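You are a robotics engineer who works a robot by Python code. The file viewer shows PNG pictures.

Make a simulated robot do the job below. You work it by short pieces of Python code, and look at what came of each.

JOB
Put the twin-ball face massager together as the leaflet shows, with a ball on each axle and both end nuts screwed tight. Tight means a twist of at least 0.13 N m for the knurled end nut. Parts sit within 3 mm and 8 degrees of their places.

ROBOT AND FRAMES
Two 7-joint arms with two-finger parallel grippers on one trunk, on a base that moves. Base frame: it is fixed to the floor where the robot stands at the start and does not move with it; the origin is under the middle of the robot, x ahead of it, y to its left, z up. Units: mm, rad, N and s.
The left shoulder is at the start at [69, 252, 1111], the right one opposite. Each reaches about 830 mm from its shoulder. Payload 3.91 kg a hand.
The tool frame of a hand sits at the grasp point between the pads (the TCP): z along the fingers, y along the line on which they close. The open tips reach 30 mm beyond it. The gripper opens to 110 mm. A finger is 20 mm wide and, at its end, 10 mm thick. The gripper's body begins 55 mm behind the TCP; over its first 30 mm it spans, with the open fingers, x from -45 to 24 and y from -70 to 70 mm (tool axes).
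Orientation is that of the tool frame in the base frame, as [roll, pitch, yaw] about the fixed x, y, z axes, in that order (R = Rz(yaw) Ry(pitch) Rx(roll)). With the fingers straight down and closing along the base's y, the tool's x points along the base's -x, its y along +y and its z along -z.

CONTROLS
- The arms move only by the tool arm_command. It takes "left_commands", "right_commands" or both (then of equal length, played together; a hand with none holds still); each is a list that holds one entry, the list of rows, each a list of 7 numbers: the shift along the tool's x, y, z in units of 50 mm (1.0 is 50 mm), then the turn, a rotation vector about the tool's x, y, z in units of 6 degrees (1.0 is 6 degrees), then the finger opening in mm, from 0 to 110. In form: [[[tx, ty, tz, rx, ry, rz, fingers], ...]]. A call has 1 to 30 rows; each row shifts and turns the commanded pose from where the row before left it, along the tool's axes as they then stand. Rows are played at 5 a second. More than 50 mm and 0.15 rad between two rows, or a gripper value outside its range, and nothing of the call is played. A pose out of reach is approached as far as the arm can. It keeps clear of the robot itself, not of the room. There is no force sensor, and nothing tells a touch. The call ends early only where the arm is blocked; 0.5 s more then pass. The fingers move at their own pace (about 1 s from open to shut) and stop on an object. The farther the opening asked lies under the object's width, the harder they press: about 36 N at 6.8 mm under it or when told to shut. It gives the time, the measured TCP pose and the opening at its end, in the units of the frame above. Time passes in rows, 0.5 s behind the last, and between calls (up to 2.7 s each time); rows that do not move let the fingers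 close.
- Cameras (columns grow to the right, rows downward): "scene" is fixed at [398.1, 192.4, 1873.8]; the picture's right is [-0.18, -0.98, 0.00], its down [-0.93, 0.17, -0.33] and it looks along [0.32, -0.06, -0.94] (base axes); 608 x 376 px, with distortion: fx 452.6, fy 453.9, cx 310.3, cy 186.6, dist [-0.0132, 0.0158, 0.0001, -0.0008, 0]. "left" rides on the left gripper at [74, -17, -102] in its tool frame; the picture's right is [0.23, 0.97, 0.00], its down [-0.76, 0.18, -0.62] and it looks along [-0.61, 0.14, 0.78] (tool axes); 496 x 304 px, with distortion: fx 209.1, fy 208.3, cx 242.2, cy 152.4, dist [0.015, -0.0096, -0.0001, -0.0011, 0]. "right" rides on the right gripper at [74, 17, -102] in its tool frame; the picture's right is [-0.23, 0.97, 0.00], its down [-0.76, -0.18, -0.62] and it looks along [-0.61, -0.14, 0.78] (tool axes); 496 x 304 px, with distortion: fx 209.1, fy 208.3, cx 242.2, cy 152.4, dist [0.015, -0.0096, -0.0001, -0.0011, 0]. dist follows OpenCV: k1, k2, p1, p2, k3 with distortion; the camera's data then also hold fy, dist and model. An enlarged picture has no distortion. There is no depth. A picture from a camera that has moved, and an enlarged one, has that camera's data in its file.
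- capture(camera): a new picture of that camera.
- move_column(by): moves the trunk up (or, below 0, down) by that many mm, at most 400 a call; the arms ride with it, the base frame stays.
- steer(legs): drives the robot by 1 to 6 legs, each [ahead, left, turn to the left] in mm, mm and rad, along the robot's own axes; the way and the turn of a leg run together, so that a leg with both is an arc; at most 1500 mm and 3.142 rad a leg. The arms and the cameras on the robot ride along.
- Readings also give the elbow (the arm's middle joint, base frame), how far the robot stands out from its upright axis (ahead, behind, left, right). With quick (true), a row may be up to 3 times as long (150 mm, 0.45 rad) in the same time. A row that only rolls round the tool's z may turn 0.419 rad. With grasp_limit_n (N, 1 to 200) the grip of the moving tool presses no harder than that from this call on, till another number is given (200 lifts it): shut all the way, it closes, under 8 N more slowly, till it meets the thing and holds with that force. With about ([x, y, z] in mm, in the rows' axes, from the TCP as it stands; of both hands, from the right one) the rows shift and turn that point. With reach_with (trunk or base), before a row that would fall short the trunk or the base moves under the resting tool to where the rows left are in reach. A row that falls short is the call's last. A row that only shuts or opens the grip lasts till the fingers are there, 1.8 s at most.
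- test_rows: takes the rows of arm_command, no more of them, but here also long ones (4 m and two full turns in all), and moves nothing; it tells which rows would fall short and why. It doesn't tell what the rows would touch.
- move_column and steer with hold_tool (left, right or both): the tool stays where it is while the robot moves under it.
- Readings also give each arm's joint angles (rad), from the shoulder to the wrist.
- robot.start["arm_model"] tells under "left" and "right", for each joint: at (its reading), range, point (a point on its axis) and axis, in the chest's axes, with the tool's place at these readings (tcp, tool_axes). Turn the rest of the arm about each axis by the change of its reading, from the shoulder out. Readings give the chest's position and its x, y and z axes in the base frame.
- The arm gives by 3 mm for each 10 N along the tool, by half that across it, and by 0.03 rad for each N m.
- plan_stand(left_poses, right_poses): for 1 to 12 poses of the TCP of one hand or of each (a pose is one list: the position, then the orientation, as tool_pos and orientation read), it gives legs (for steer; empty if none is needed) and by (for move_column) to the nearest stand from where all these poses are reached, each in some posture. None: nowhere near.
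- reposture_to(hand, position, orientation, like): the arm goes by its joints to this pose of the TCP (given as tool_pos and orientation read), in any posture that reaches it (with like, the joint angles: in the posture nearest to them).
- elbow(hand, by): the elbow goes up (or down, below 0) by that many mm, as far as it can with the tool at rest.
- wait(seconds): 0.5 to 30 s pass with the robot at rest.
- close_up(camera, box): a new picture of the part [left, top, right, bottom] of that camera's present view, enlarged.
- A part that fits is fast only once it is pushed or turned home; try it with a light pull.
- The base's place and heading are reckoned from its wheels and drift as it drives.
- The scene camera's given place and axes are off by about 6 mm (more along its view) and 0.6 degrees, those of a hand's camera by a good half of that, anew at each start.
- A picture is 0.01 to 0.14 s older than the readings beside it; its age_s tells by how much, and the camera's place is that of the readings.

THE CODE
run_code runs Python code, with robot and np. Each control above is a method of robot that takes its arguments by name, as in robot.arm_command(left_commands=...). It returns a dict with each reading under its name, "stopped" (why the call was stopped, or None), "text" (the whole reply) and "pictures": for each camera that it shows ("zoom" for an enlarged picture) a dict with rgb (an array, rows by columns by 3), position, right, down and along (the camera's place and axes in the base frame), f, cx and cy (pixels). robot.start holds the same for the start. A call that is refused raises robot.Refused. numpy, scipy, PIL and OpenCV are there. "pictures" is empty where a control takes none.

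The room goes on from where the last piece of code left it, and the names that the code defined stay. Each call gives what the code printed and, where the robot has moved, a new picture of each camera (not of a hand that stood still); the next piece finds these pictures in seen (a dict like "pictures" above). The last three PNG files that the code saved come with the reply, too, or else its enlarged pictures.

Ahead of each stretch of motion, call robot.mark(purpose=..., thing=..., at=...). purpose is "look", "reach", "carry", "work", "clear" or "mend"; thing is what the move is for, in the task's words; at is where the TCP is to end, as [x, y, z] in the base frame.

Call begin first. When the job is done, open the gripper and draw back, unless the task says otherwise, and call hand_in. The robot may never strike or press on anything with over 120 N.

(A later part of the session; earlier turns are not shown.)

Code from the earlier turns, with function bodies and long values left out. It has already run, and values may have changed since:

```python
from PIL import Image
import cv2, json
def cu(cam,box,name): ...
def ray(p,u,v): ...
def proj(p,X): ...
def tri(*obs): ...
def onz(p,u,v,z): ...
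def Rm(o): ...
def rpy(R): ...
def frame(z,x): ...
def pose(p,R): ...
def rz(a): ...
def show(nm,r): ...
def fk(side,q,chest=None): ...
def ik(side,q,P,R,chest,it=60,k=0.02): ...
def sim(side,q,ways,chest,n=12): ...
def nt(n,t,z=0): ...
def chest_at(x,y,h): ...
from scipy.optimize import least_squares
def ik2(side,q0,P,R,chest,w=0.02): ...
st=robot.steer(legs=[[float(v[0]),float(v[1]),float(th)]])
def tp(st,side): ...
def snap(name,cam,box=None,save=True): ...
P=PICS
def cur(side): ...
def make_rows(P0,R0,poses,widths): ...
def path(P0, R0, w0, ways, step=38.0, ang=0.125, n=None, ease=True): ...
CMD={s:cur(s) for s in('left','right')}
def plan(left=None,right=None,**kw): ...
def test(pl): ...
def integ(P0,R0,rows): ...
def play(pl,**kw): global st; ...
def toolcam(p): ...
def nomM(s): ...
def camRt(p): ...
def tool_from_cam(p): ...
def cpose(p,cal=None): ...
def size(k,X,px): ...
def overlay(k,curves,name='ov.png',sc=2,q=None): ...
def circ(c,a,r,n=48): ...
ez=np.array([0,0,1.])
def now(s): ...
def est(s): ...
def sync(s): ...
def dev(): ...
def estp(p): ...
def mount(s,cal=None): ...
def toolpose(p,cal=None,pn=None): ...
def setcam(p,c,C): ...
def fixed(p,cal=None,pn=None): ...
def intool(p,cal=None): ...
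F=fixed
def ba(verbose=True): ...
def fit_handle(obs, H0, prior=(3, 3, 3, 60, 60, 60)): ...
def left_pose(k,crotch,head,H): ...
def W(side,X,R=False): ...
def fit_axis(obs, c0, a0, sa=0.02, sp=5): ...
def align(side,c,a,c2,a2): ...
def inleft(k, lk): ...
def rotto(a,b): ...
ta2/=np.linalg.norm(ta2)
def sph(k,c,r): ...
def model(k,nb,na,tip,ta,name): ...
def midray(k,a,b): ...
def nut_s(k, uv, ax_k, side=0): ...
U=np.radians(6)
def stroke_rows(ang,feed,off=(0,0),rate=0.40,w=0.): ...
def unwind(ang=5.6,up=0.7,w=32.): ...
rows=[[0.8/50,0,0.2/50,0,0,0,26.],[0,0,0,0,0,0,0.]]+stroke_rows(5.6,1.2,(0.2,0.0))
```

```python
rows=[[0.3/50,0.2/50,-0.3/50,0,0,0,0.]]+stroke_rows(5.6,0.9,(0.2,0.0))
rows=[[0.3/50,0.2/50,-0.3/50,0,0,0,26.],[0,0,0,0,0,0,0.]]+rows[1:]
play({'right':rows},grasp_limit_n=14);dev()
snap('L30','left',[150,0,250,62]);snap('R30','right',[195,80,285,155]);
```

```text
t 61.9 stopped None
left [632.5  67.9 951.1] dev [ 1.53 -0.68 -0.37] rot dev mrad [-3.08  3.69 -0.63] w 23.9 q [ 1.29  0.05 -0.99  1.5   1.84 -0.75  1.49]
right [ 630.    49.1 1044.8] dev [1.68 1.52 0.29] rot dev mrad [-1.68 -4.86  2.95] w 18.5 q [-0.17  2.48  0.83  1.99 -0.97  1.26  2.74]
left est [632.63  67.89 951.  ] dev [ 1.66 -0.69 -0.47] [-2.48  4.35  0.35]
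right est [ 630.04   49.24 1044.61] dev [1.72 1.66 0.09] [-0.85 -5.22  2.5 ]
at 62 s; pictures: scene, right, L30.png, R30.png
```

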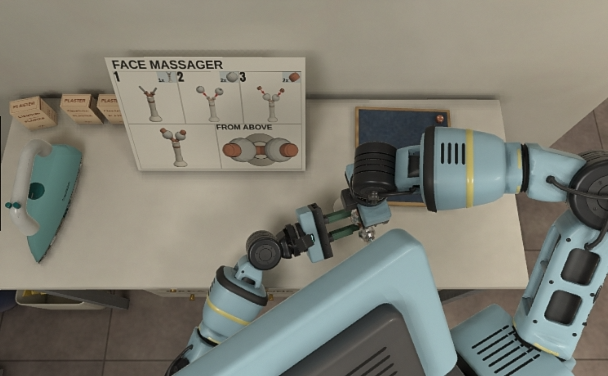

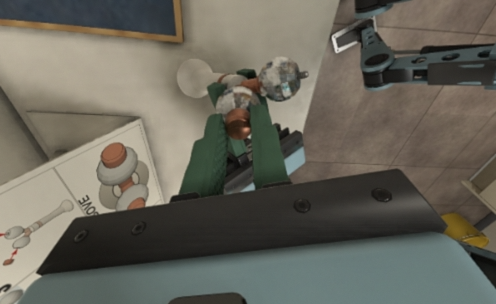

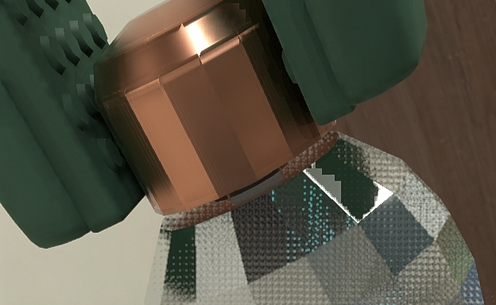

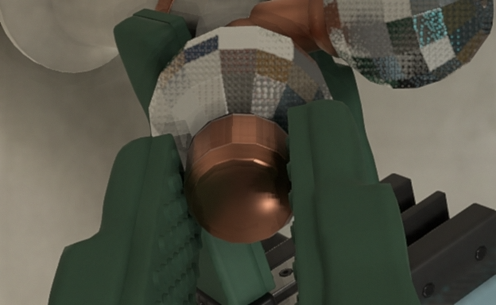

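```python
print(nut_s('L30',(159,216),'F'))
snap('Lref','left',save=False)
robot.mark(purpose='work',thing='screw the first end nut tight',at=[float(a) for a in CMD['right'][0]-ta2*0.5])
play({'right':unwind(5.6,0.1,30.)})
snap('Lfree','left',save=False);snap('L31','left',[150,0,250,62],save=False)
rows=[[0.2/50,0,0,0,0,0,26.],[0,0,0,0,0,0,0.]]+stroke_rows(3.0,0.48,(0.2,0.0))
play({'right':rows},grasp_limit_n=14);dev()
snap('L32','left',[150,0,250,62]);snap('R32','right',[195,80,285,155]);snap('Lt1','left',save=False);
```

```text
(np.float64(6.7), array([ 1.3, -0.6]))
t 65.5 stopped None
left [632.1  66.7 950.8] dev [ 1.13 -1.88 -0.67] rot dev mrad [-2.91  0.64  2.18] w 23.9 q [ 1.3   0.06 -0.99  1.51  1.83 -0.75  1.5 ]
right [ 629.2   48.1 1044.9] dev [0.88 0.52 0.29] rot dev mrad [ 2.12 -6.36 10.14] w 29.5 q [-0.68  2.3   1.5   2.   -1.25  1.66 -2.66]
t 68.5 stopped None
left [631.3  66.3 950.5] dev [ 0.33 -2.28 -0.97] rot dev mrad [ 2.36  0.93 -4.18] w 23.9 q [ 1.3   0.05 -0.99  1.5   1.83 -0.75  1.5 ]
right [ 630.8   47.3 1043.6] dev [ 2.78  0.24 -0.54] rot dev mrad [ 4.15 -8.38 -0.04] w 18.8 q [-0.45  2.33  1.2   2.   -1.15  1.49  0.28]
left est [630.9   66.47 950.57] dev [-0.07 -2.11 -0.9 ] [ 1.82  1.53 -2.37]
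right est [ 630.05   47.78 1043.1 ] dev [ 2.04  0.73 -1.04] [ 4.36 -7.23 -0.21]
at 69 s; pictures: scene, right, L32.png, R32.png
```

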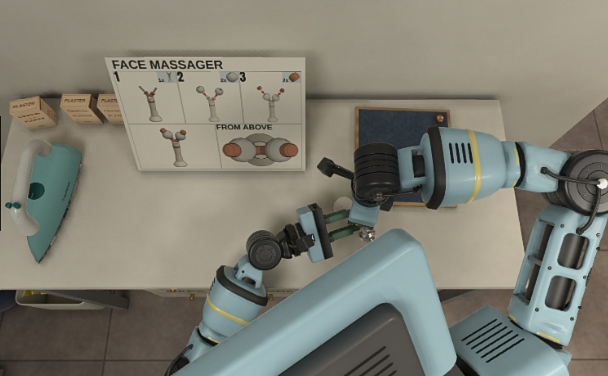

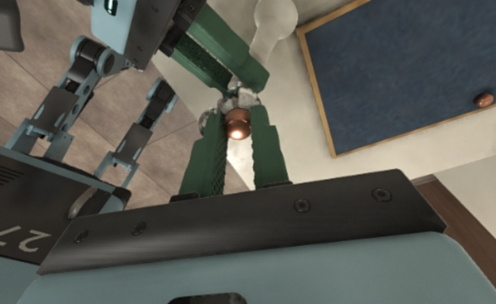

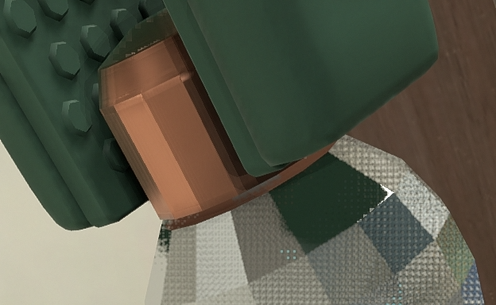

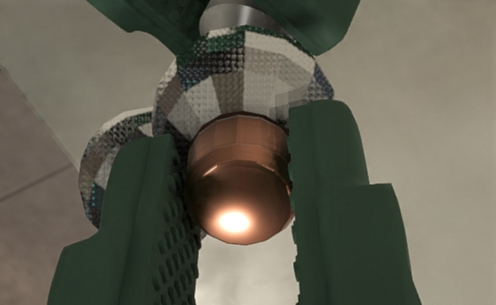

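```python
print(nut_s('L32',(162,220),'F'))
snap('R32z','right',[215,100,262,152],save=False)
play({'right':stroke_rows(1.0,0.16,(0.2,0.0),rate=0.34)});dev()
snap('L33','left',[150,0,250,62]);snap('R33','right',[195,80,285,155]);snap('Lt2','left',save=False);
```

```text
(np.float64(7.12), array([ 0.6, -0.3]))
t 69.6 stopped None
left [631.1  66.8 950.2] dev [ 0.13 -1.78 -1.27] rot dev mrad [ 0.37 -0.6  -2.91] w 23.9 q [ 1.29  0.05 -0.99  1.5   1.84 -0.75  1.48]
right [ 630.5   47.8 1043.1] dev [ 2.6   0.59 -0.88] rot dev mrad [ 5.97 -7.6   0.95] w 18.8 q [-0.36  2.37  1.08  2.   -1.11  1.42  1.25]
left est [631.46  66.8  950.02] dev [ 0.49 -1.77 -1.45] [ 0.58  0.08 -2.73]
right est [ 629.67   48.03 1043.22] dev [ 1.77  0.82 -0.76] [ 5.32 -7.91  1.9 ]
at 70 s; pictures: scene, right, L33.png, R33.png
```

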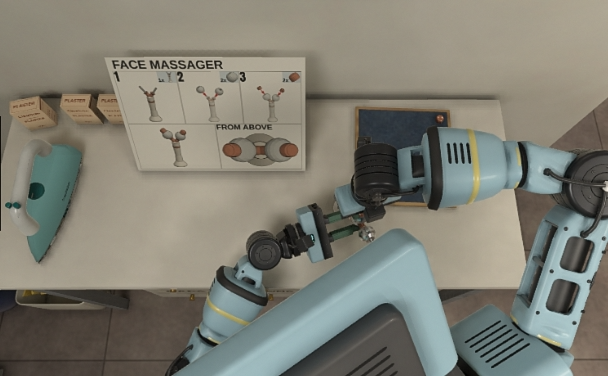

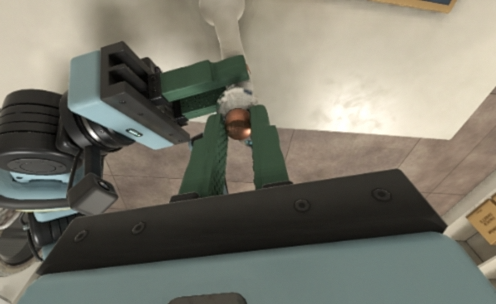

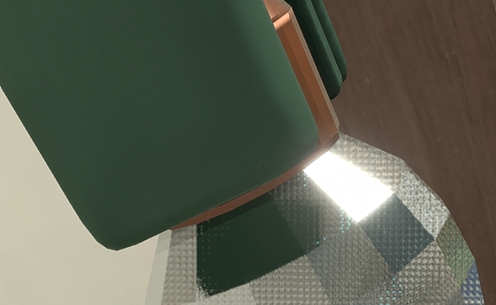

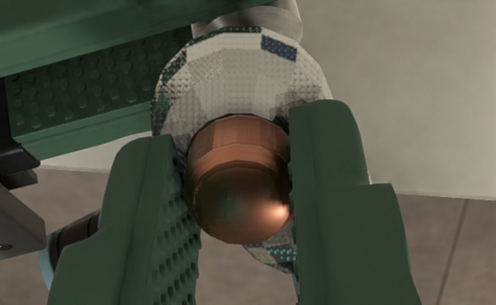

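```python
snap('R33z','right',[215,100,262,152],save=False)
def pair(ks,name,crop=(110,390),g=0.6):
    ims=[(255*(P[k]['rgb'][:,crop[0]:crop[1]]/255.)**g).astype(np.uint8) for k in ks];Image.fromarray(cv2.resize(np.hstack(ims),None,fx=1.6,fy=1.6,interpolation=cv2.INTER_CUBIC)).save(name)
pair(['R32z','R33z'],'cmp.png')
```

```text
at 70 s; pictures: cmp.png
```

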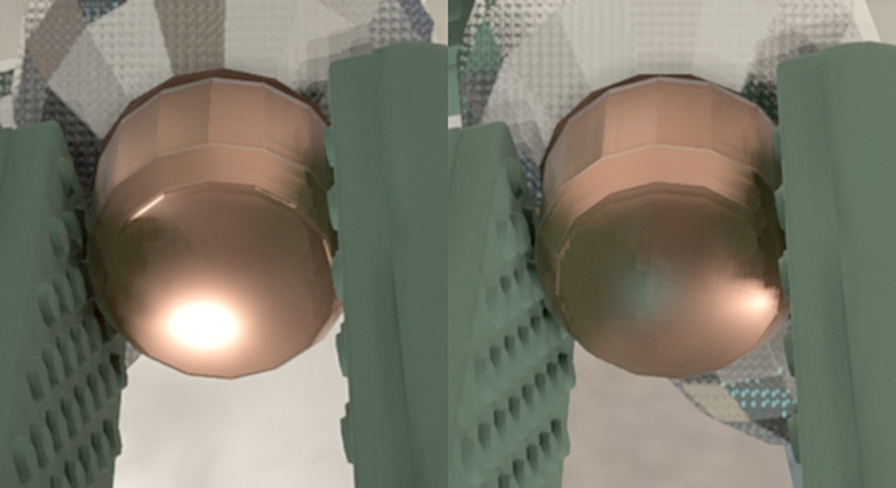

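```python
play({'right':stroke_rows(1.37,0.2,(0.2,0.0),rate=0.35)});dev()
snap('L34','left',[150,0,250,62]);snap('R34z','right',[215,100,262,152],save=False);snap('Lt3','left',save=False);pair(['R33z','R34z'],'cmp.png')
```

```text
t 70.8 stopped None
left [631.8  67.1 951.4] dev [ 0.83 -1.48 -0.07] rot dev mrad [-2.99 -1.44 -1.01] w 23.9 q [ 1.3   0.05 -0.99  1.5   1.84 -0.75  1.49]
right [ 629.8   48.9 1043.2] dev [ 1.77  1.47 -0.58] rot dev mrad [  1.55 -10.73   0.98] w 18.8 q [-0.2   2.45  0.88  2.   -1.    1.3   2.54]
left est [631.64  67.86 951.28] dev [ 0.67 -0.72 -0.2 ] [-2.39 -0.04 -0.66]
right est [ 628.96   48.82 1043.47] dev [ 0.94  1.4  -0.31] [ 2.39 -9.5   0.78]
at 71 s; pictures: scene, right, L34.png, cmp.png
```

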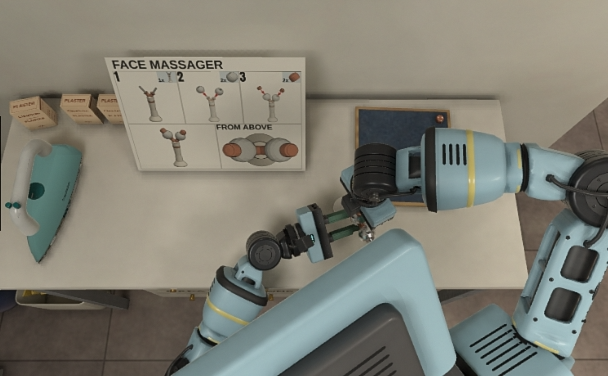

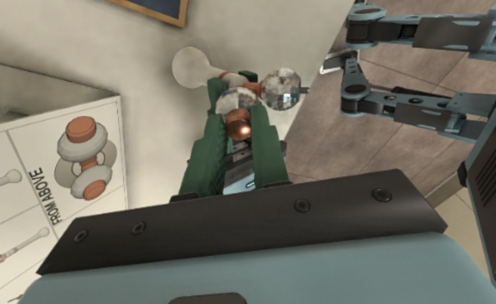

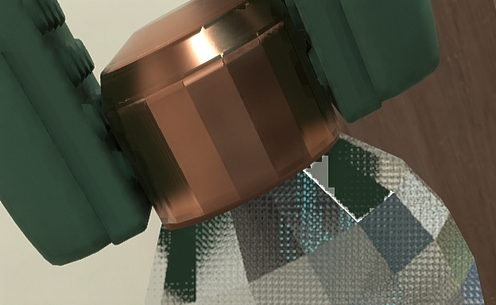

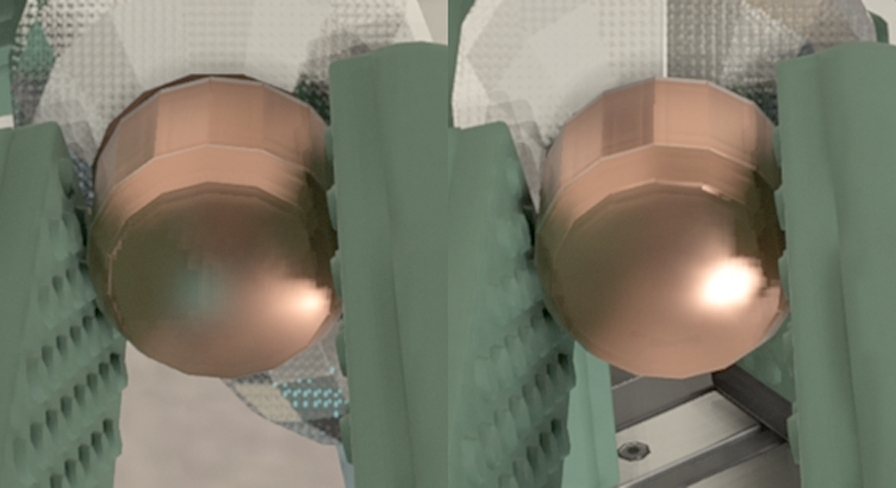

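```python
print(nut_s('L34',(164,225),'F'))
play({'right':unwind(3.3,0.0,30.)});dev()
snap('Lfree','left',save=False);snap('L35','left',[150,0,250,62]);snap('R35z','right',[215,100,262,152],save=False)
```

```text
(np.float64(7.58), array([ 1.2, -0.6]))
t 73.6 stopped None
left [632.1  67.1 951.8] dev [ 1.13 -1.48  0.33] rot dev mrad [-2.35  0.78  0.36] w 23.9 q [ 1.3   0.06 -0.99  1.51  1.83 -0.75  1.5 ]
right [ 629.4   48.4 1043. ] dev [ 1.37  0.97 -0.78] rot dev mrad [ 0.46 -7.64  3.96] w 29.9 q [-0.53  2.32  1.3   2.   -1.19  1.55 -0.62]
left est [631.95  67.85 951.68] dev [ 0.98 -0.73  0.2 ] [-1.96  1.98  0.82]
right est [ 628.97   48.8  1043.57] dev [ 0.94  1.37 -0.2 ] [-0.39 -7.89  3.2 ]
at 74 s; pictures: scene, right, L35.png
```

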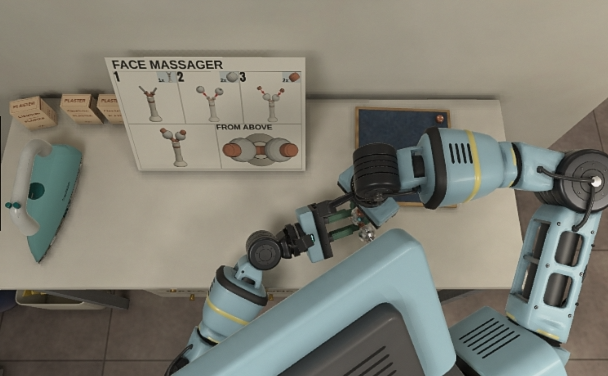

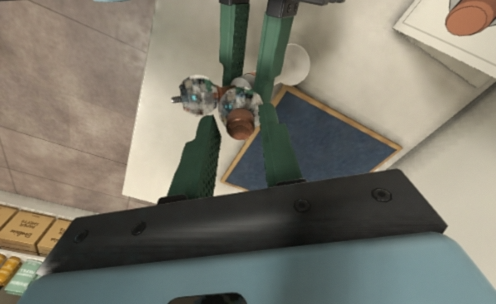

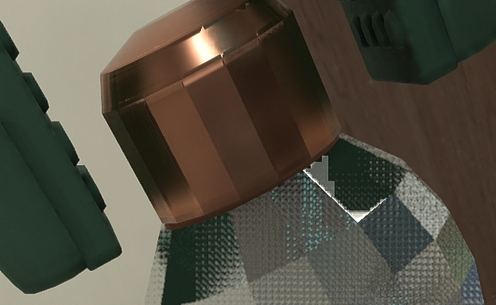

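```python
def show1(k,g=0.6,sc=1.6):
    Image.fromarray(cv2.resize((255*(P[k]['rgb']/255.)**g).astype(np.uint8),None,fx=sc,fy=sc,interpolation=cv2.INTER_CUBIC)).save('v.png')
c=np.array([0.,0,19.3]);q=intool('R35z')
overlay('R35z',[circ(c,ez,8.4),circ(c+ez*1.8,ez,10),circ(c+ez*12,ez,10)],'o1.png',q=q)
print([proj(q,c+d)*2-proj(q,c)*2 for d in np.eye(3)])
```

```text
[array([ -4.14, -14.36]), array([16.87, -3.33]), array([ 0.24, -9.38])]
at 74 s; pictures: o1.png
```

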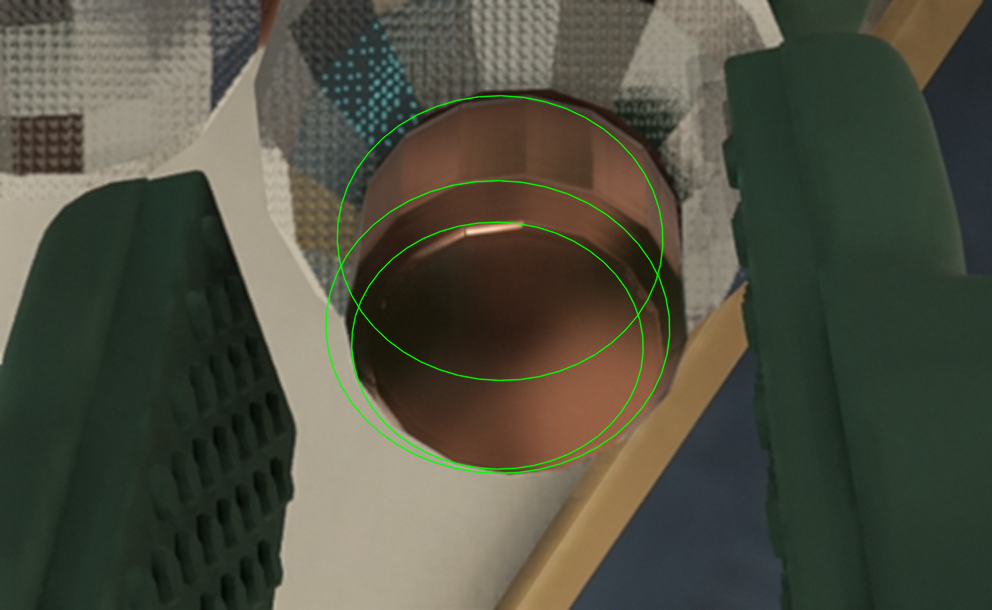

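```python
def bg_rot(k0,k1):
    # turn of the left camera between two pictures, from far background features (mrad, base axes)
    a=cv2.cvtColor(P[k0]['rgb'],cv2.COLOR_RGB2GRAY).astype(np.float32);b=cv2.cvtColor(P[k1]['rgb'],cv2.COLOR_RGB2GRAY).astype(np.float32)
    b=(b-b.mean())/b.std()*a.std()+a.mean()
    a8=np.clip(a,0,255).astype(np.uint8);b8=np.clip(b,0,255).astype(np.uint8)
    pts=cv2.goodFeaturesToTrack(a8,300,0.01,5);p2,ok,_=cv2.calcOpticalFlowPyrLK(a8,b8,pts,None,winSize=(21,21))
    q=F(k0);d0=np.array([ray(q,*u)[1] for u in pts[ok[:,0]==1,0]]);d1=np.array([ray(q,*u)[1] for u in p2[ok[:,0]==1,0]])
    s=least_squares(lambda x:((np.cross(x/1000,d1)+d1-d0)*1000).ravel(),np.zeros(3),loss='cauchy',f_scale=0.2);return s.x
def bg(name): return snap(name,'left',BGBOX,save=False)
BGBOX=[350,0,496,90]
bg('B0')
play({'right':[[0,0.85/50,0,0,0,0,26.],[0,0,0,0,0,0,0.]]},grasp_limit_n=14);dev()
bg('B1');snap('R36z','right',[215,100,262,152],save=False);snap('L36','left',[150,0,350,125],save=False)
play({'right':stroke_rows(0.98,0.1,(0.1,0.0),rate=0.25)});dev()
bg('B2');snap('R37z','right',[215,100,262,152],save=False);snap('L37','left',[150,0,250,62]);pair(['R36z','R37z'],'cmp.png')
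print(bg_rot('B0','B1'),bg_rot('B0','B2'));Image.fromarray(P['B2']['rgb']).save('B2.png')
```

```text
t 74.5 stopped None
left [632.2  67.  951.6] dev [ 1.23 -1.58  0.13] rot dev mrad [-2.35  0.78  0.36] w 23.9 q [ 1.3   0.05 -0.99  1.51  1.83 -0.75  1.5 ]
right [ 630.2   49.2 1043. ] dev [ 1.43  1.36 -0.77] rot dev mrad [ 1.34 -7.15  5.96] w 19.3 q [-0.53  2.33  1.3   2.   -1.19  1.55 -0.63]
left est [632.01  67.75 951.51] dev [ 1.04 -0.83  0.03] [-1.93  2.36  0.73]
right est [ 629.26   49.86 1043.04] dev [ 0.49  2.02 -0.72] [ 0.87 -6.68  5.39]
t 75.7 stopped None
left [632.   66.8 951.9] dev [ 1.03 -1.78  0.43] rot dev mrad [-1.24  1.06 -1.27] w 23.9 q [ 1.3   0.05 -0.99  1.5   1.83 -0.75  1.5 ]
right [ 630.7   49.1 1043.7] dev [2.02 1.27 0.03] rot dev mrad [ 0.66 -8.8   3.98] w 19.3 q [-0.44  2.34  1.19  2.   -1.15  1.49  0.33]
left est [631.69  67.41 951.47] dev [ 0.72 -1.17 -0.01] [-1.02  1.59 -1.58]
right est [ 630.13   49.49 1043.74] dev [1.45 1.66 0.07] [ 1.62 -9.05  2.49]
[ 0.09  0.67 -0.14] [ 1.02  0.13 -1.55]
at 76 s; pictures: scene, right, L37.png, cmp.png, B2.png
```

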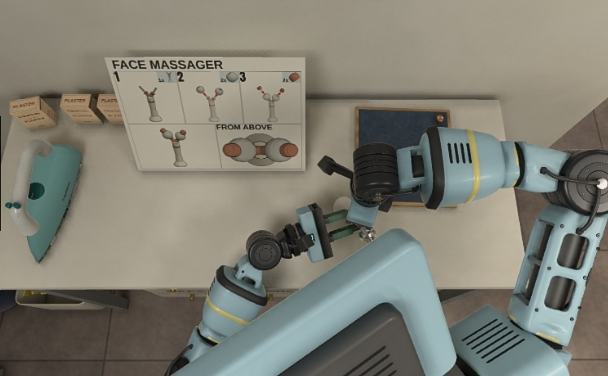

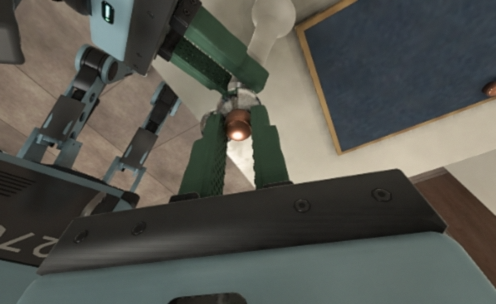

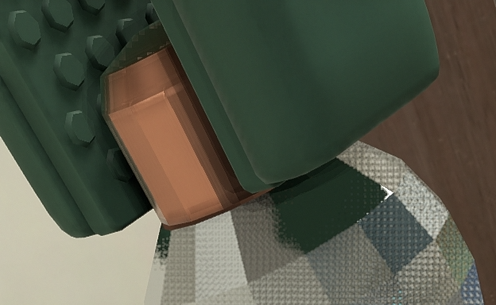

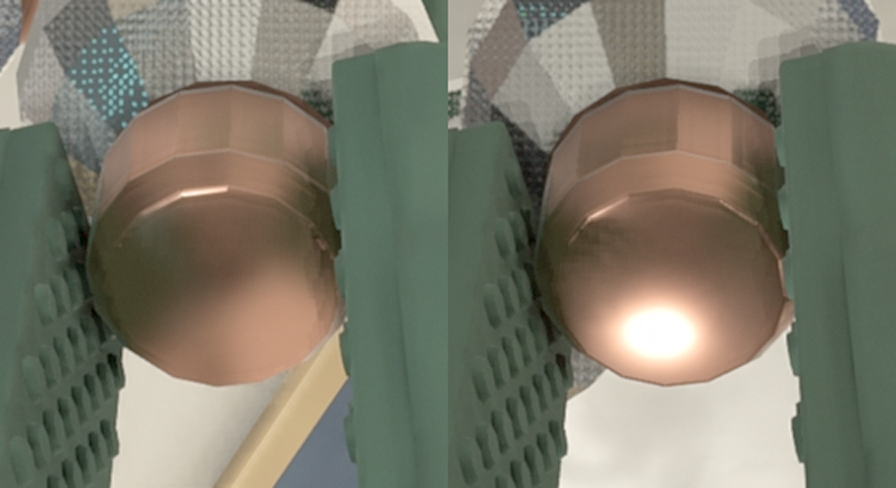

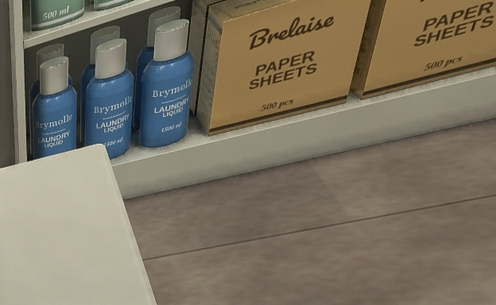

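```python
play({'right':stroke_rows(0.98,0.1,(0.1,0.0),rate=0.25)});dev()
bg('B3');snap('R38z','right',[215,100,262,152],save=False);snap('L38','left',[150,0,350,125]);pair(['R37z','R38z'],'cmp.png')
print(bg_rot('B0','B3'))
```

```text
t 77.0 stopped None
left [632.   67.1 951.6] dev [ 1.03 -1.48  0.13] rot dev mrad [-2.35  0.78  0.36] w 23.9 q [ 1.3   0.05 -0.99  1.5   1.84 -0.75  1.49]
right [ 631.    49.1 1043.2] dev [ 2.38  1.19 -0.37] rot dev mrad [  0.38 -10.25   4.99] w 19.3 q [-0.34  2.38  1.06  2.   -1.1   1.41  1.27]
left est [631.73  67.68 951.12] dev [ 0.76 -0.9  -0.35] [-2.12  1.26 -0.52]
right est [ 630.76   49.56 1042.79] dev [ 2.14  1.65 -0.78] [ -0.52 -10.55   4.45]
[ 0.15  0.24 -1.03]
at 77 s; pictures: scene, right, L38.png, cmp.png
```

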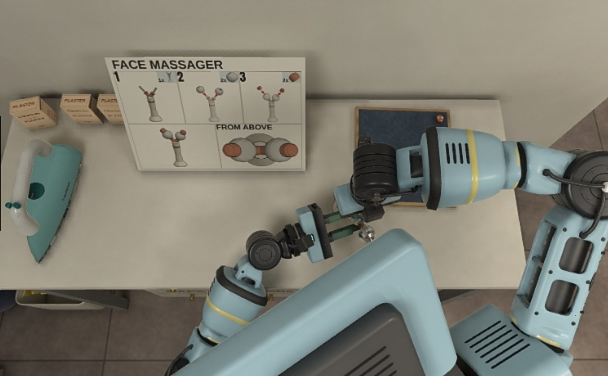

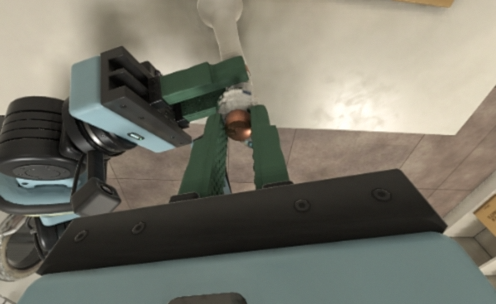

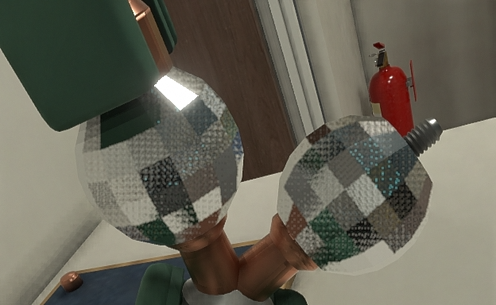

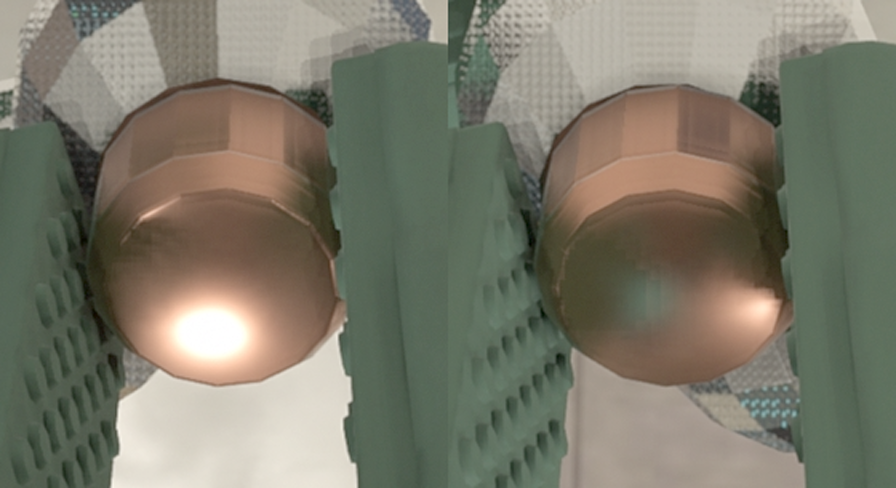

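```python
play({'right':stroke_rows(1.37,0.15,(0.1,0.0),rate=0.28)});dev()
bg('B4');snap('R39z','right',[215,100,262,152],save=False);snap('L39','left',[150,0,250,62]);pair(['R38z','R39z'],'cmp.png')
print(bg_rot('B0','B4'))
```

```text
t 78.4 stopped None
left [632.1  67.4 951.6] dev [ 1.13 -1.18  0.13] rot dev mrad [-5.3   3.14 -2.36] w 23.9 q [ 1.29  0.05 -0.99  1.5   1.84 -0.76  1.49]
right [ 628.5   49.1 1042.9] dev [-0.19  1.08 -0.52] rot dev mrad [ 2.58 -3.92  7.94] w 18.9 q [-0.2   2.45  0.87  2.   -1.    1.29  2.56]
left est [632.27  67.97 951.55] dev [ 1.3  -0.6   0.08] [-5.44  3.42 -2.23]
right est [ 628.76   49.39 1042.85] dev [ 0.08  1.37 -0.56] [ 2.67 -5.18  8.12]
[-2.47  1.69 -3.1 ]
at 78 s; pictures: scene, right, L39.png, cmp.png
```

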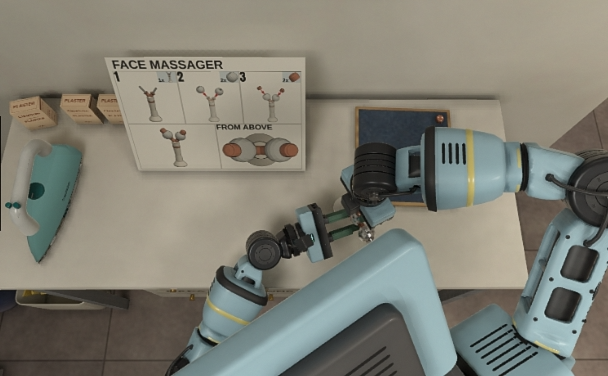

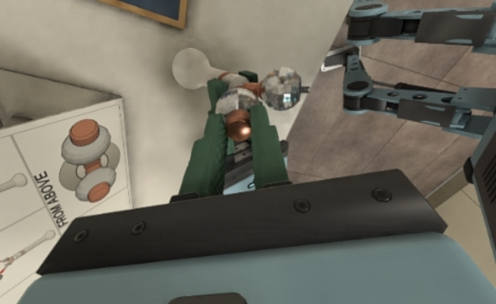

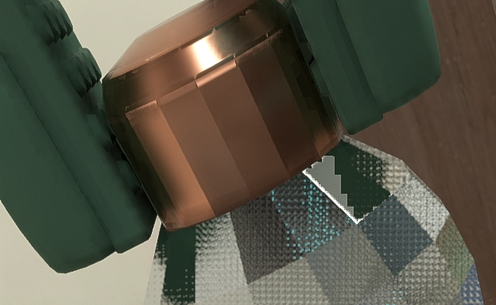

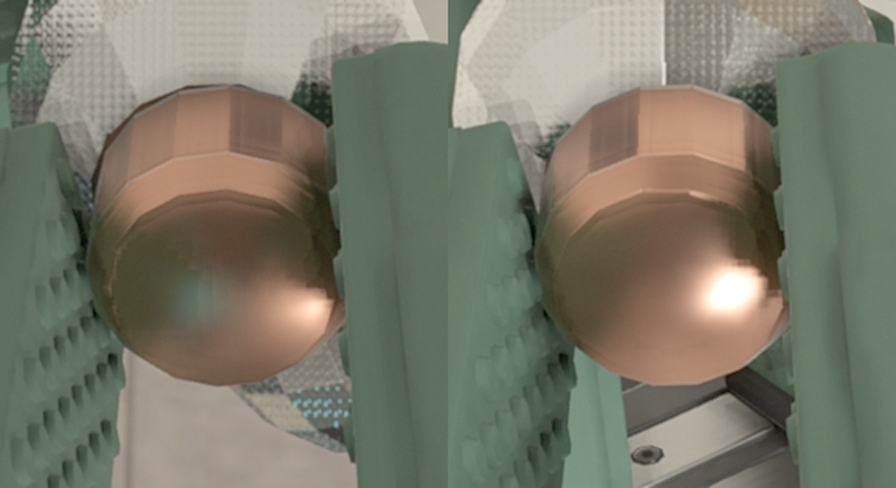

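```python
def bgr(name): return snap(name,'right',[0,0,200,122],save=False)
robot.mark(purpose='work',thing='screw the first end nut tight',at=[float(a) for a in CMD['right'][0]])
play({'right':[[0,0,0,0,0,0,0.]]+stroke_rows(0.2,0.0,(0.,0.0),rate=0.1)},grasp_limit_n=21);dev()
bg('B5');snap('R40z','right',[215,100,262,152],save=False);snap('L40','left',[150,0,250,62]);pair(['R39z','R40z'],'cmp.png');pair(['L39','L40'],'cmp2.png',crop=(80,380))
print(bg_rot('B0','B5'))
```

```text
t 79.5 stopped None
left [632.2  67.  951.7] dev [ 1.23 -1.58  0.23] rot dev mrad [-3.87  4.53 -2.81] w 23.9 q [ 1.3   0.05 -0.99  1.5   1.84 -0.76  1.49]
right [ 628.8   48.7 1042.9] dev [ 0.11  0.68 -0.52] rot dev mrad [ 2.67 -7.36 10.96] w 18.4 q [-0.18  2.46  0.85  2.   -0.98  1.27  2.75]
left est [631.9   67.74 951.02] dev [ 0.93 -0.84 -0.45] [-3.7   6.   -2.78]
right est [ 629.57   49.28 1042.76] dev [ 0.89  1.26 -0.66] [ 3.93 -7.04  9.46]
[-1.51  4.56 -3.9 ]
at 79 s; pictures: scene, right, L40.png, cmp.png, cmp2.png
```

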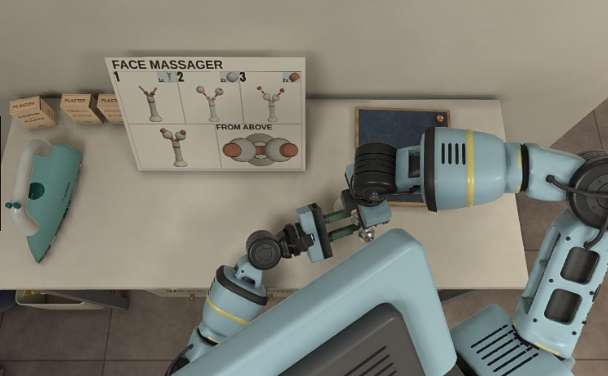

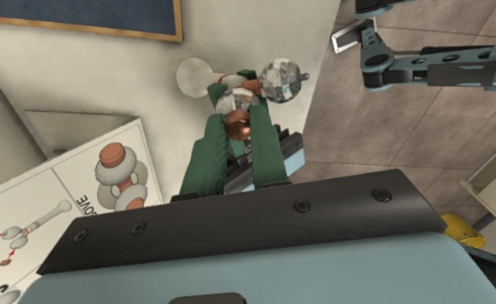

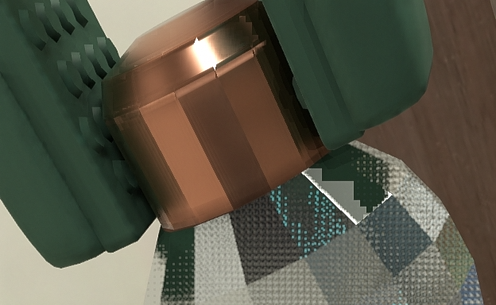

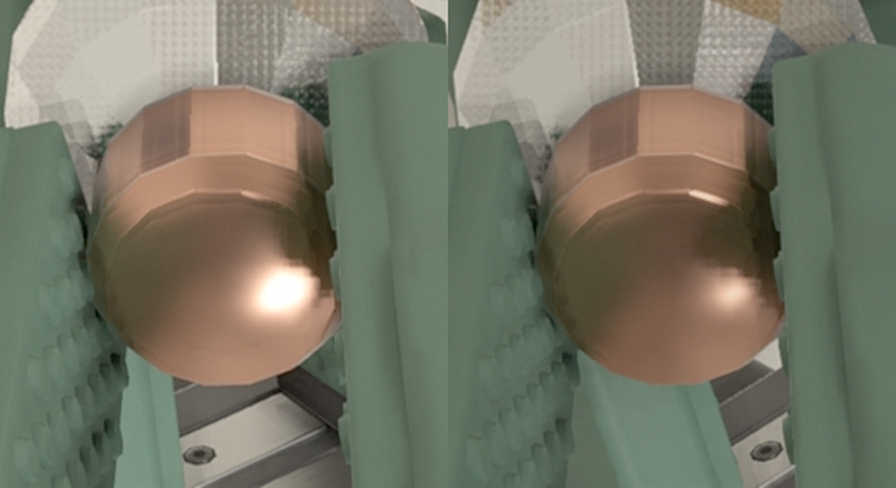

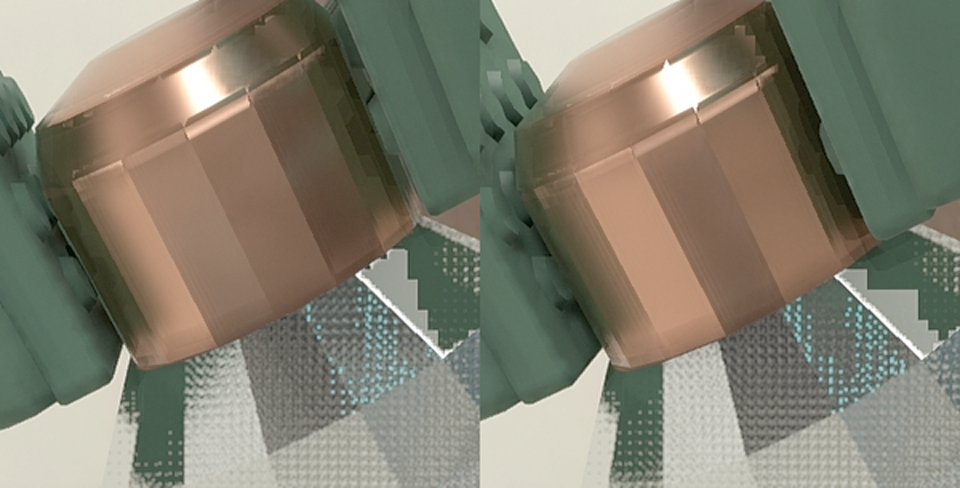

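```python
rows=stroke_rows(0.2,0.0,(0.,0.0),rate=0.1);test({'right':rows})
play({'right':rows});dev()
bg('B6');bgr('Q6');snap('R41z','right',[215,100,262,152],save=False);snap('L41','left',[150,0,250,62],save=False);pair(['R40z','R41z'],'cmp.png');pair(['L40','L41'],'cmp2.png',crop=(80,380))
print(bg_rot('B0','B6'),st['left_joint angles'],st['right_joint angles'])
```

```text
{'right': 2} every row is in reach
t 80.3 stopped None
left [632.2  67.2 951.6] dev [ 1.23 -1.38  0.13] rot dev mrad [-3.79  6.61 -4.63] w 23.9 q [ 1.3   0.05 -0.99  1.5   1.84 -0.76  1.49]
right [ 628.6   49.2 1042.8] dev [-0.09  1.18 -0.62] rot dev mrad [ 0.56 -6.31  4.96] w 18.4 q [-0.15  2.49  0.8   2.   -0.96  1.24  2.93]
left est [631.91  67.93 950.93] dev [ 0.94 -0.65 -0.55] [-3.32  7.34 -4.47]
right est [ 629.26   49.24 1042.8 ] dev [ 0.57  1.22 -0.61] [ 1.74 -7.06  5.02]
[-0.7   5.18 -5.33] [1.299, 0.052, -0.988, 1.497, 1.841, -0.757, 1.491] [-0.15, 2.487, 0.803, 1.997, -0.958, 1.241, 2.932]
at 80 s; pictures: scene, right, cmp.png, cmp2.png
```

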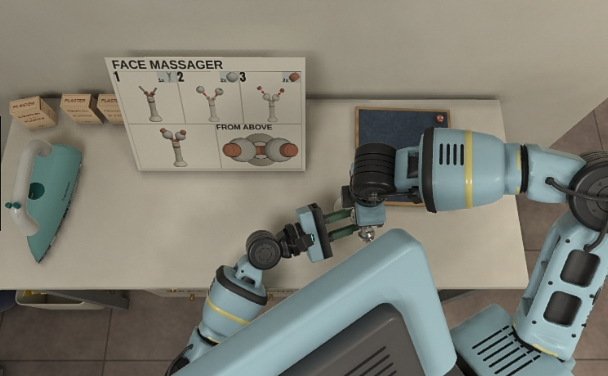

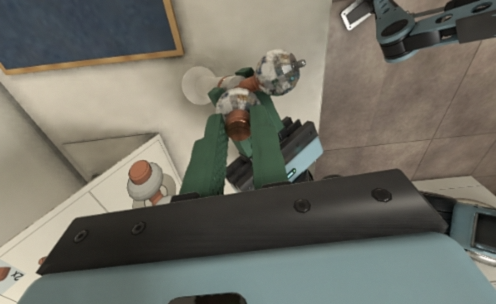

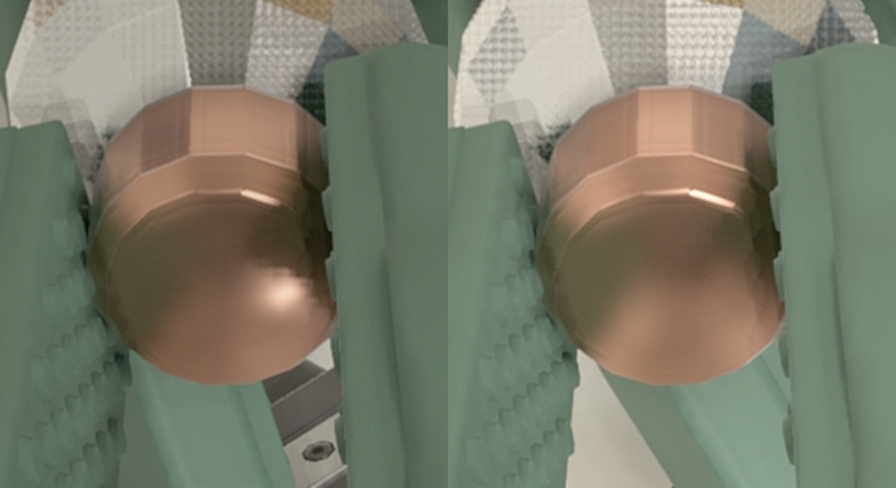

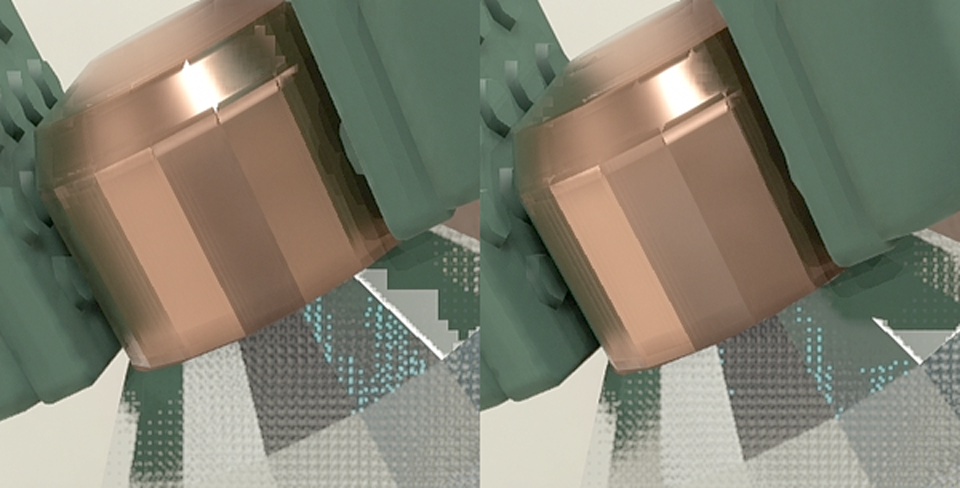

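```python
play({'right':unwind(0.785,0.0,28.)});dev()
bg('B7');print('spring-back',bg_rot('B7','B6'),'vs B0',bg_rot('B0','B7'))
snap('R42z','right',[215,100,262,152],save=False);snap('L42','left',[150,0,250,62],save=False);pair(['L41','L42'],'cmp2.png',crop=(80,380))
c=np.array([0.,0,18.8]);q=intool('R42z')
overlay('R42z',[circ(c,ez,8.4),circ(c+ez*1.8,ez,10),circ(c+ez*12,ez,10)],'o1.png',q=q)
```

```text
t 81.6 stopped None
left [632.2  67.  951.5] dev [ 1.23 -1.58  0.03] rot dev mrad [-2.6   1.75  0.36] w 23.9 q [ 1.29  0.05 -0.99  1.5   1.84 -0.75  1.49]
right [ 628.3   49.3 1042.8] dev [-0.39  1.28 -0.62] rot dev mrad [-2.33 -9.55  4.98] w 28.4 q [-0.26  2.42  0.95  2.   -1.04  1.34  2.21]
left est [632.04  67.48 950.94] dev [ 1.07 -1.1  -0.53] [-1.71  2.48  0.8 ]
right est [ 628.75   49.37 1042.58] dev [ 0.06  1.35 -0.84] [-2.61 -7.16  5.15]
spring-back [-0.63  4.28 -5.28] vs B0 [-0.09  0.79 -0.08]
at 82 s; pictures: scene, right, cmp2.png, o1.png
```

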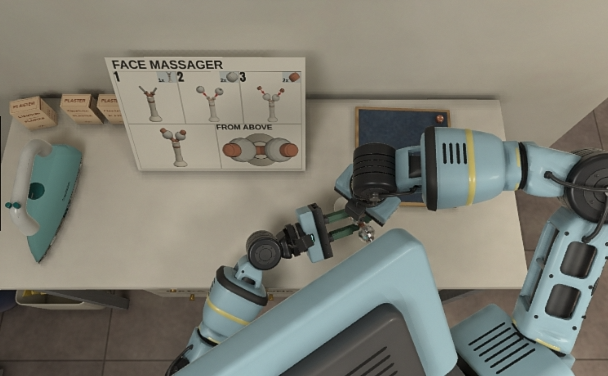

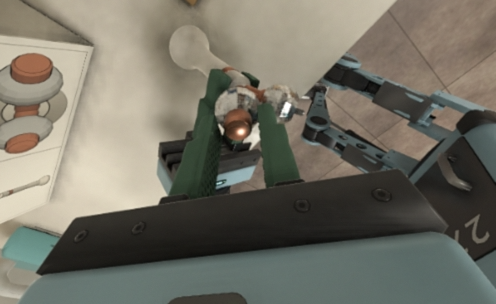

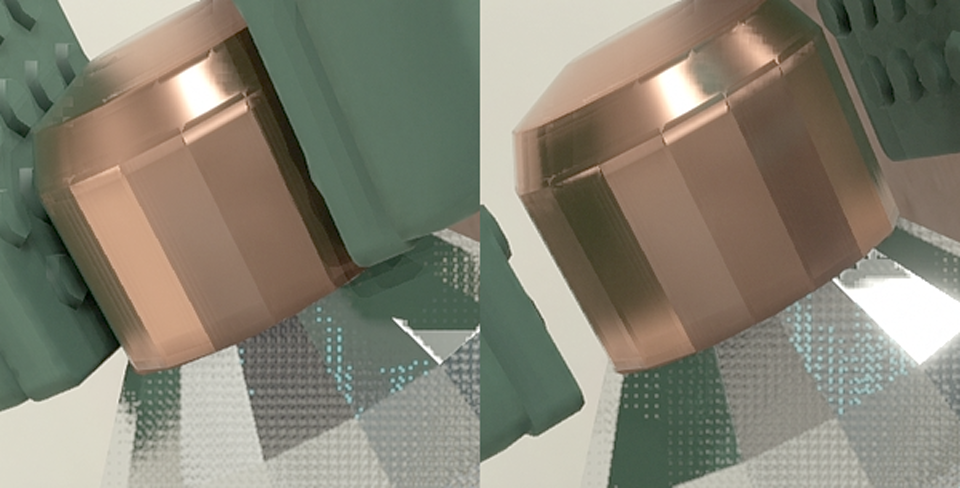

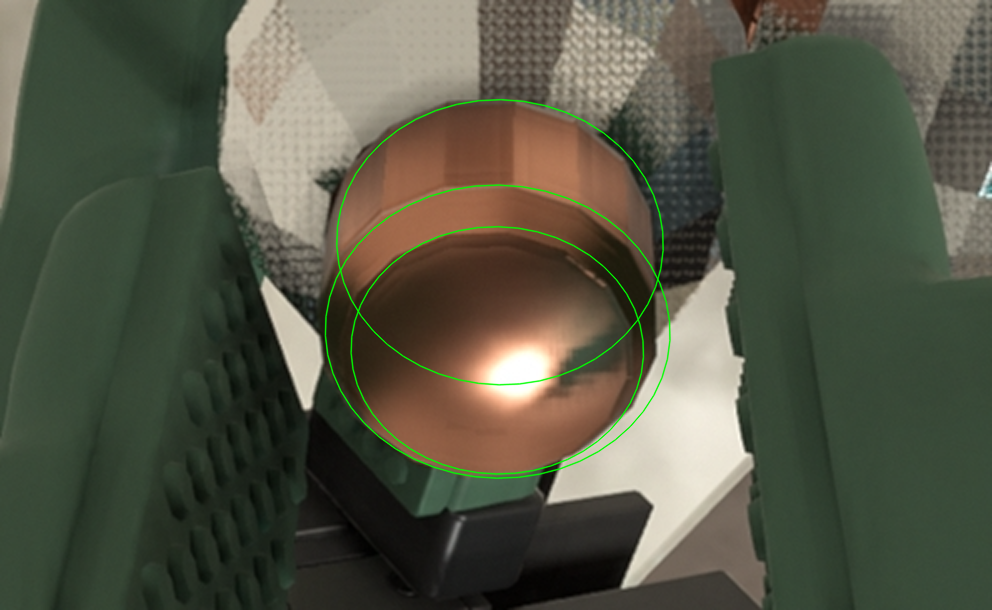

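```python
play({'right':[[0,-0.6/50,0,0,0,0,0.],[0,0,0,0,0,0,0.]]},grasp_limit_n=21)
snap('R43z','right',[215,100,262,152],save=False);bg('B8')
play({'right':stroke_rows(0.3,0.0,(0.,0.0),rate=0.1)});dev()
bg('B9');print(bg_rot('B7','B8'),bg_rot('B7','B9'))
snap('R44z','right',[215,100,262,152],save=False);snap('L44','left',[150,0,250,62],save=False);pair(['R43z','R44z'],'cmp.png');pair(['L42','L44'],'cmp2.png',crop=(80,380))
```

```text
t 82.8 stopped None
left [632.3  67.5 951.6] dev [ 1.33 -1.08  0.13] rot dev mrad [-1.55 -0.05  1.54] w 23.9 q [ 1.29  0.05 -0.99  1.5   1.84 -0.75  1.49]
right [ 629.1   49.8 1042.4] dev [-0.05  1.4  -1.01] rot dev mrad [ 2.37 -4.26  5.96] w 18.2 q [-0.26  2.42  0.94  1.99 -1.04  1.33  2.21]
t 83.8 stopped None
left [632.1  67.2 951.8] dev [ 1.13 -1.38  0.33] rot dev mrad [-3.71  1.48 -6.  ] w 23.9 q [ 1.29  0.05 -0.99  1.49  1.84 -0.76  1.48]
right [ 629.5   49.4 1042.7] dev [ 0.35  1.   -0.71] rot dev mrad [ 4.32 -2.23 11.94] w 19.1 q [-0.22  2.45  0.89  1.99 -1.    1.3   2.48]
left est [631.69  67.73 951.32] dev [ 0.72 -0.85 -0.16] [-3.81  2.76 -5.37]
right est [ 629.86   49.55 1042.48] dev [ 0.71  1.15 -0.93] [ 3.77 -1.25 10.74]
[ 1.27 -0.28  0.36] [-1.43  1.29 -5.67]
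at 84 s; pictures: scene, right, cmp.png, cmp2.png
```

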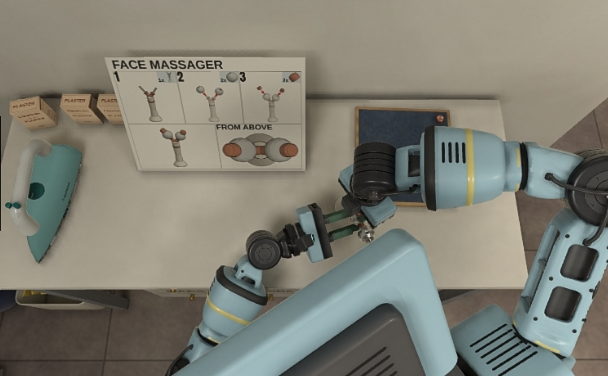

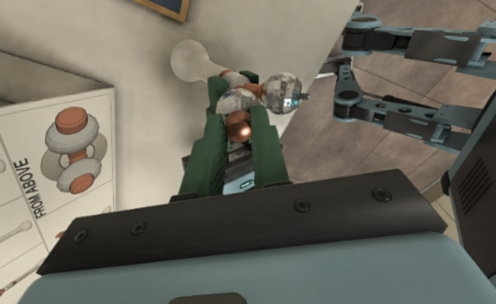

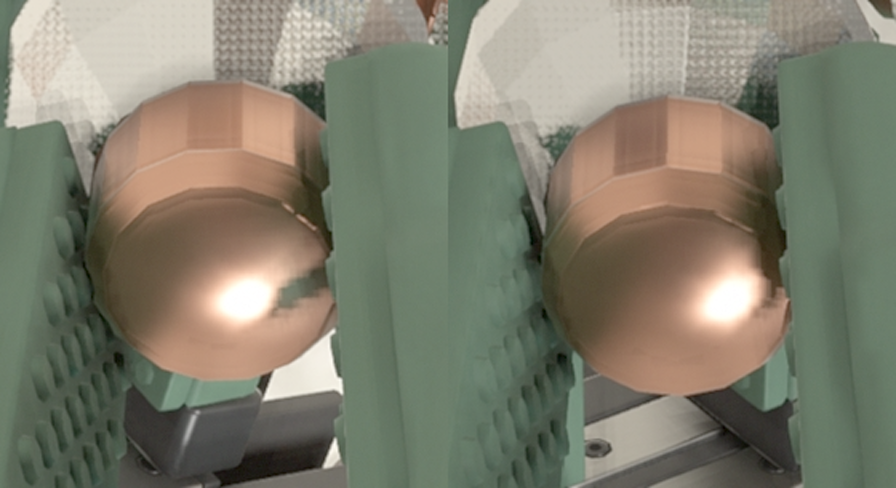

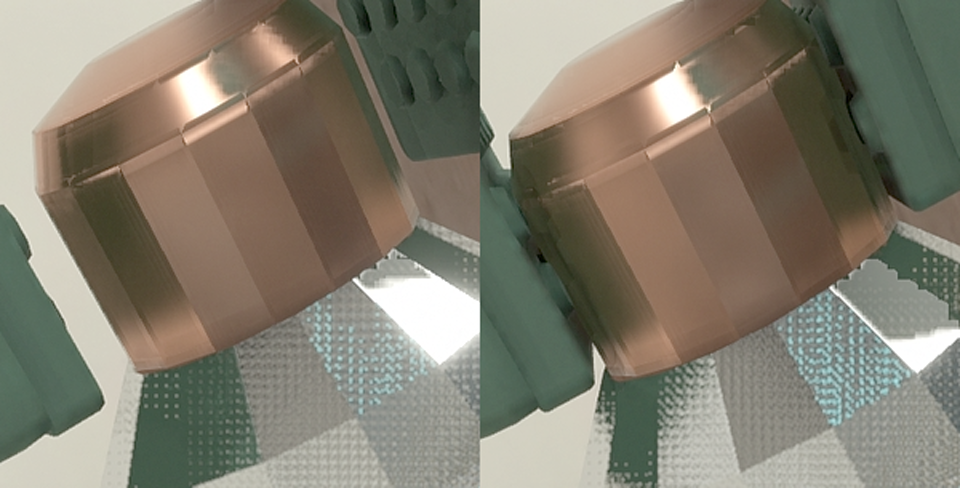

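```python
sync('right');p,R=CMD['right']
rows=[[0,0,0,0,0,0,32.],[0,0,-8/50,0,0,-0.2/U,36.],[0,0,-14/50,0,0,-0.4/U,38.],[0,0,-14/50,0,0,-0.4/U,40.]]
robot.mark(purpose='clear',thing='first end nut',at=[float(a) for a in p+ez*36])
try:
    play({'right':rows});dev()
    snap('L45','left',[150,0,350,125]);snap('L45a','left',[180,10,340,130]);bg('B10');print(bg_rot('B10','B9'))
except robot.Refused as e:print('refused',e)
```

```text
refused row 2 steps farther than a row can; nothing moved
at 84 s; pictures: scene
```

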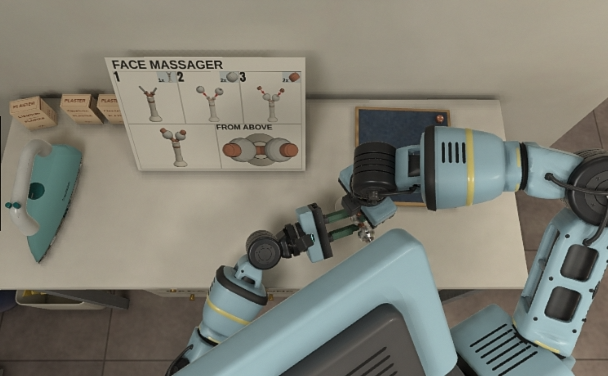

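```python
robot.mark(purpose='clear',thing='first end nut',at=[float(a) for a in p+ez*36])
for dz in(4.,2.9,1.9,0.95,0.4):
    rest=36-8*dz
    rows=[[0,0,0,0,0,0,34.]]+[[0,0,-dz/50,0,0,-0.4/U,34.]]*8+([[0,0,-rest/100,0,0,-0.14/U,38.]]*2 if rest>6 else [])
    try:
        play({'right':rows});print('dz',dz);break
    except robot.Refused as e:print('refused',dz,e)
dev()
snap('L45','left',[150,0,350,125]);snap('L45a','left',[180,10,340,130]);bg('B10');print(bg_rot('B10','B9'))
```

```text
refused 4.0 row 2 steps farther than a row can; nothing moved
refused 2.9 row 2 steps farther than a row can; nothing moved
t 86.7 stopped None
left [632.2  67.1 951.5] dev [ 1.23 -1.48  0.03] rot dev mrad [-3.64  3.55  2.18] w 23.9 q [ 1.29  0.05 -0.99  1.5   1.84 -0.75  1.49]
right [ 631.5   49.  1079.4] dev [ 1.28 -0.68  0.92] rot dev mrad [-4.48 -3.1  -3.78] w 37.9 q [-0.51  2.34  1.37  1.94 -1.14  1.64 -0.88]
dz 1.9
left est [632.47  67.47 951.39] dev [ 1.5  -1.1  -0.08] [-2.37  2.53  1.83]
right est [ 631.34   49.31 1079.74] dev [ 1.11 -0.37  1.26] [-4.42 -3.37 -3.53]
[-1.28  1.28 -5.6 ]
at 87 s; pictures: scene, right, L45.png, L45a.png
```

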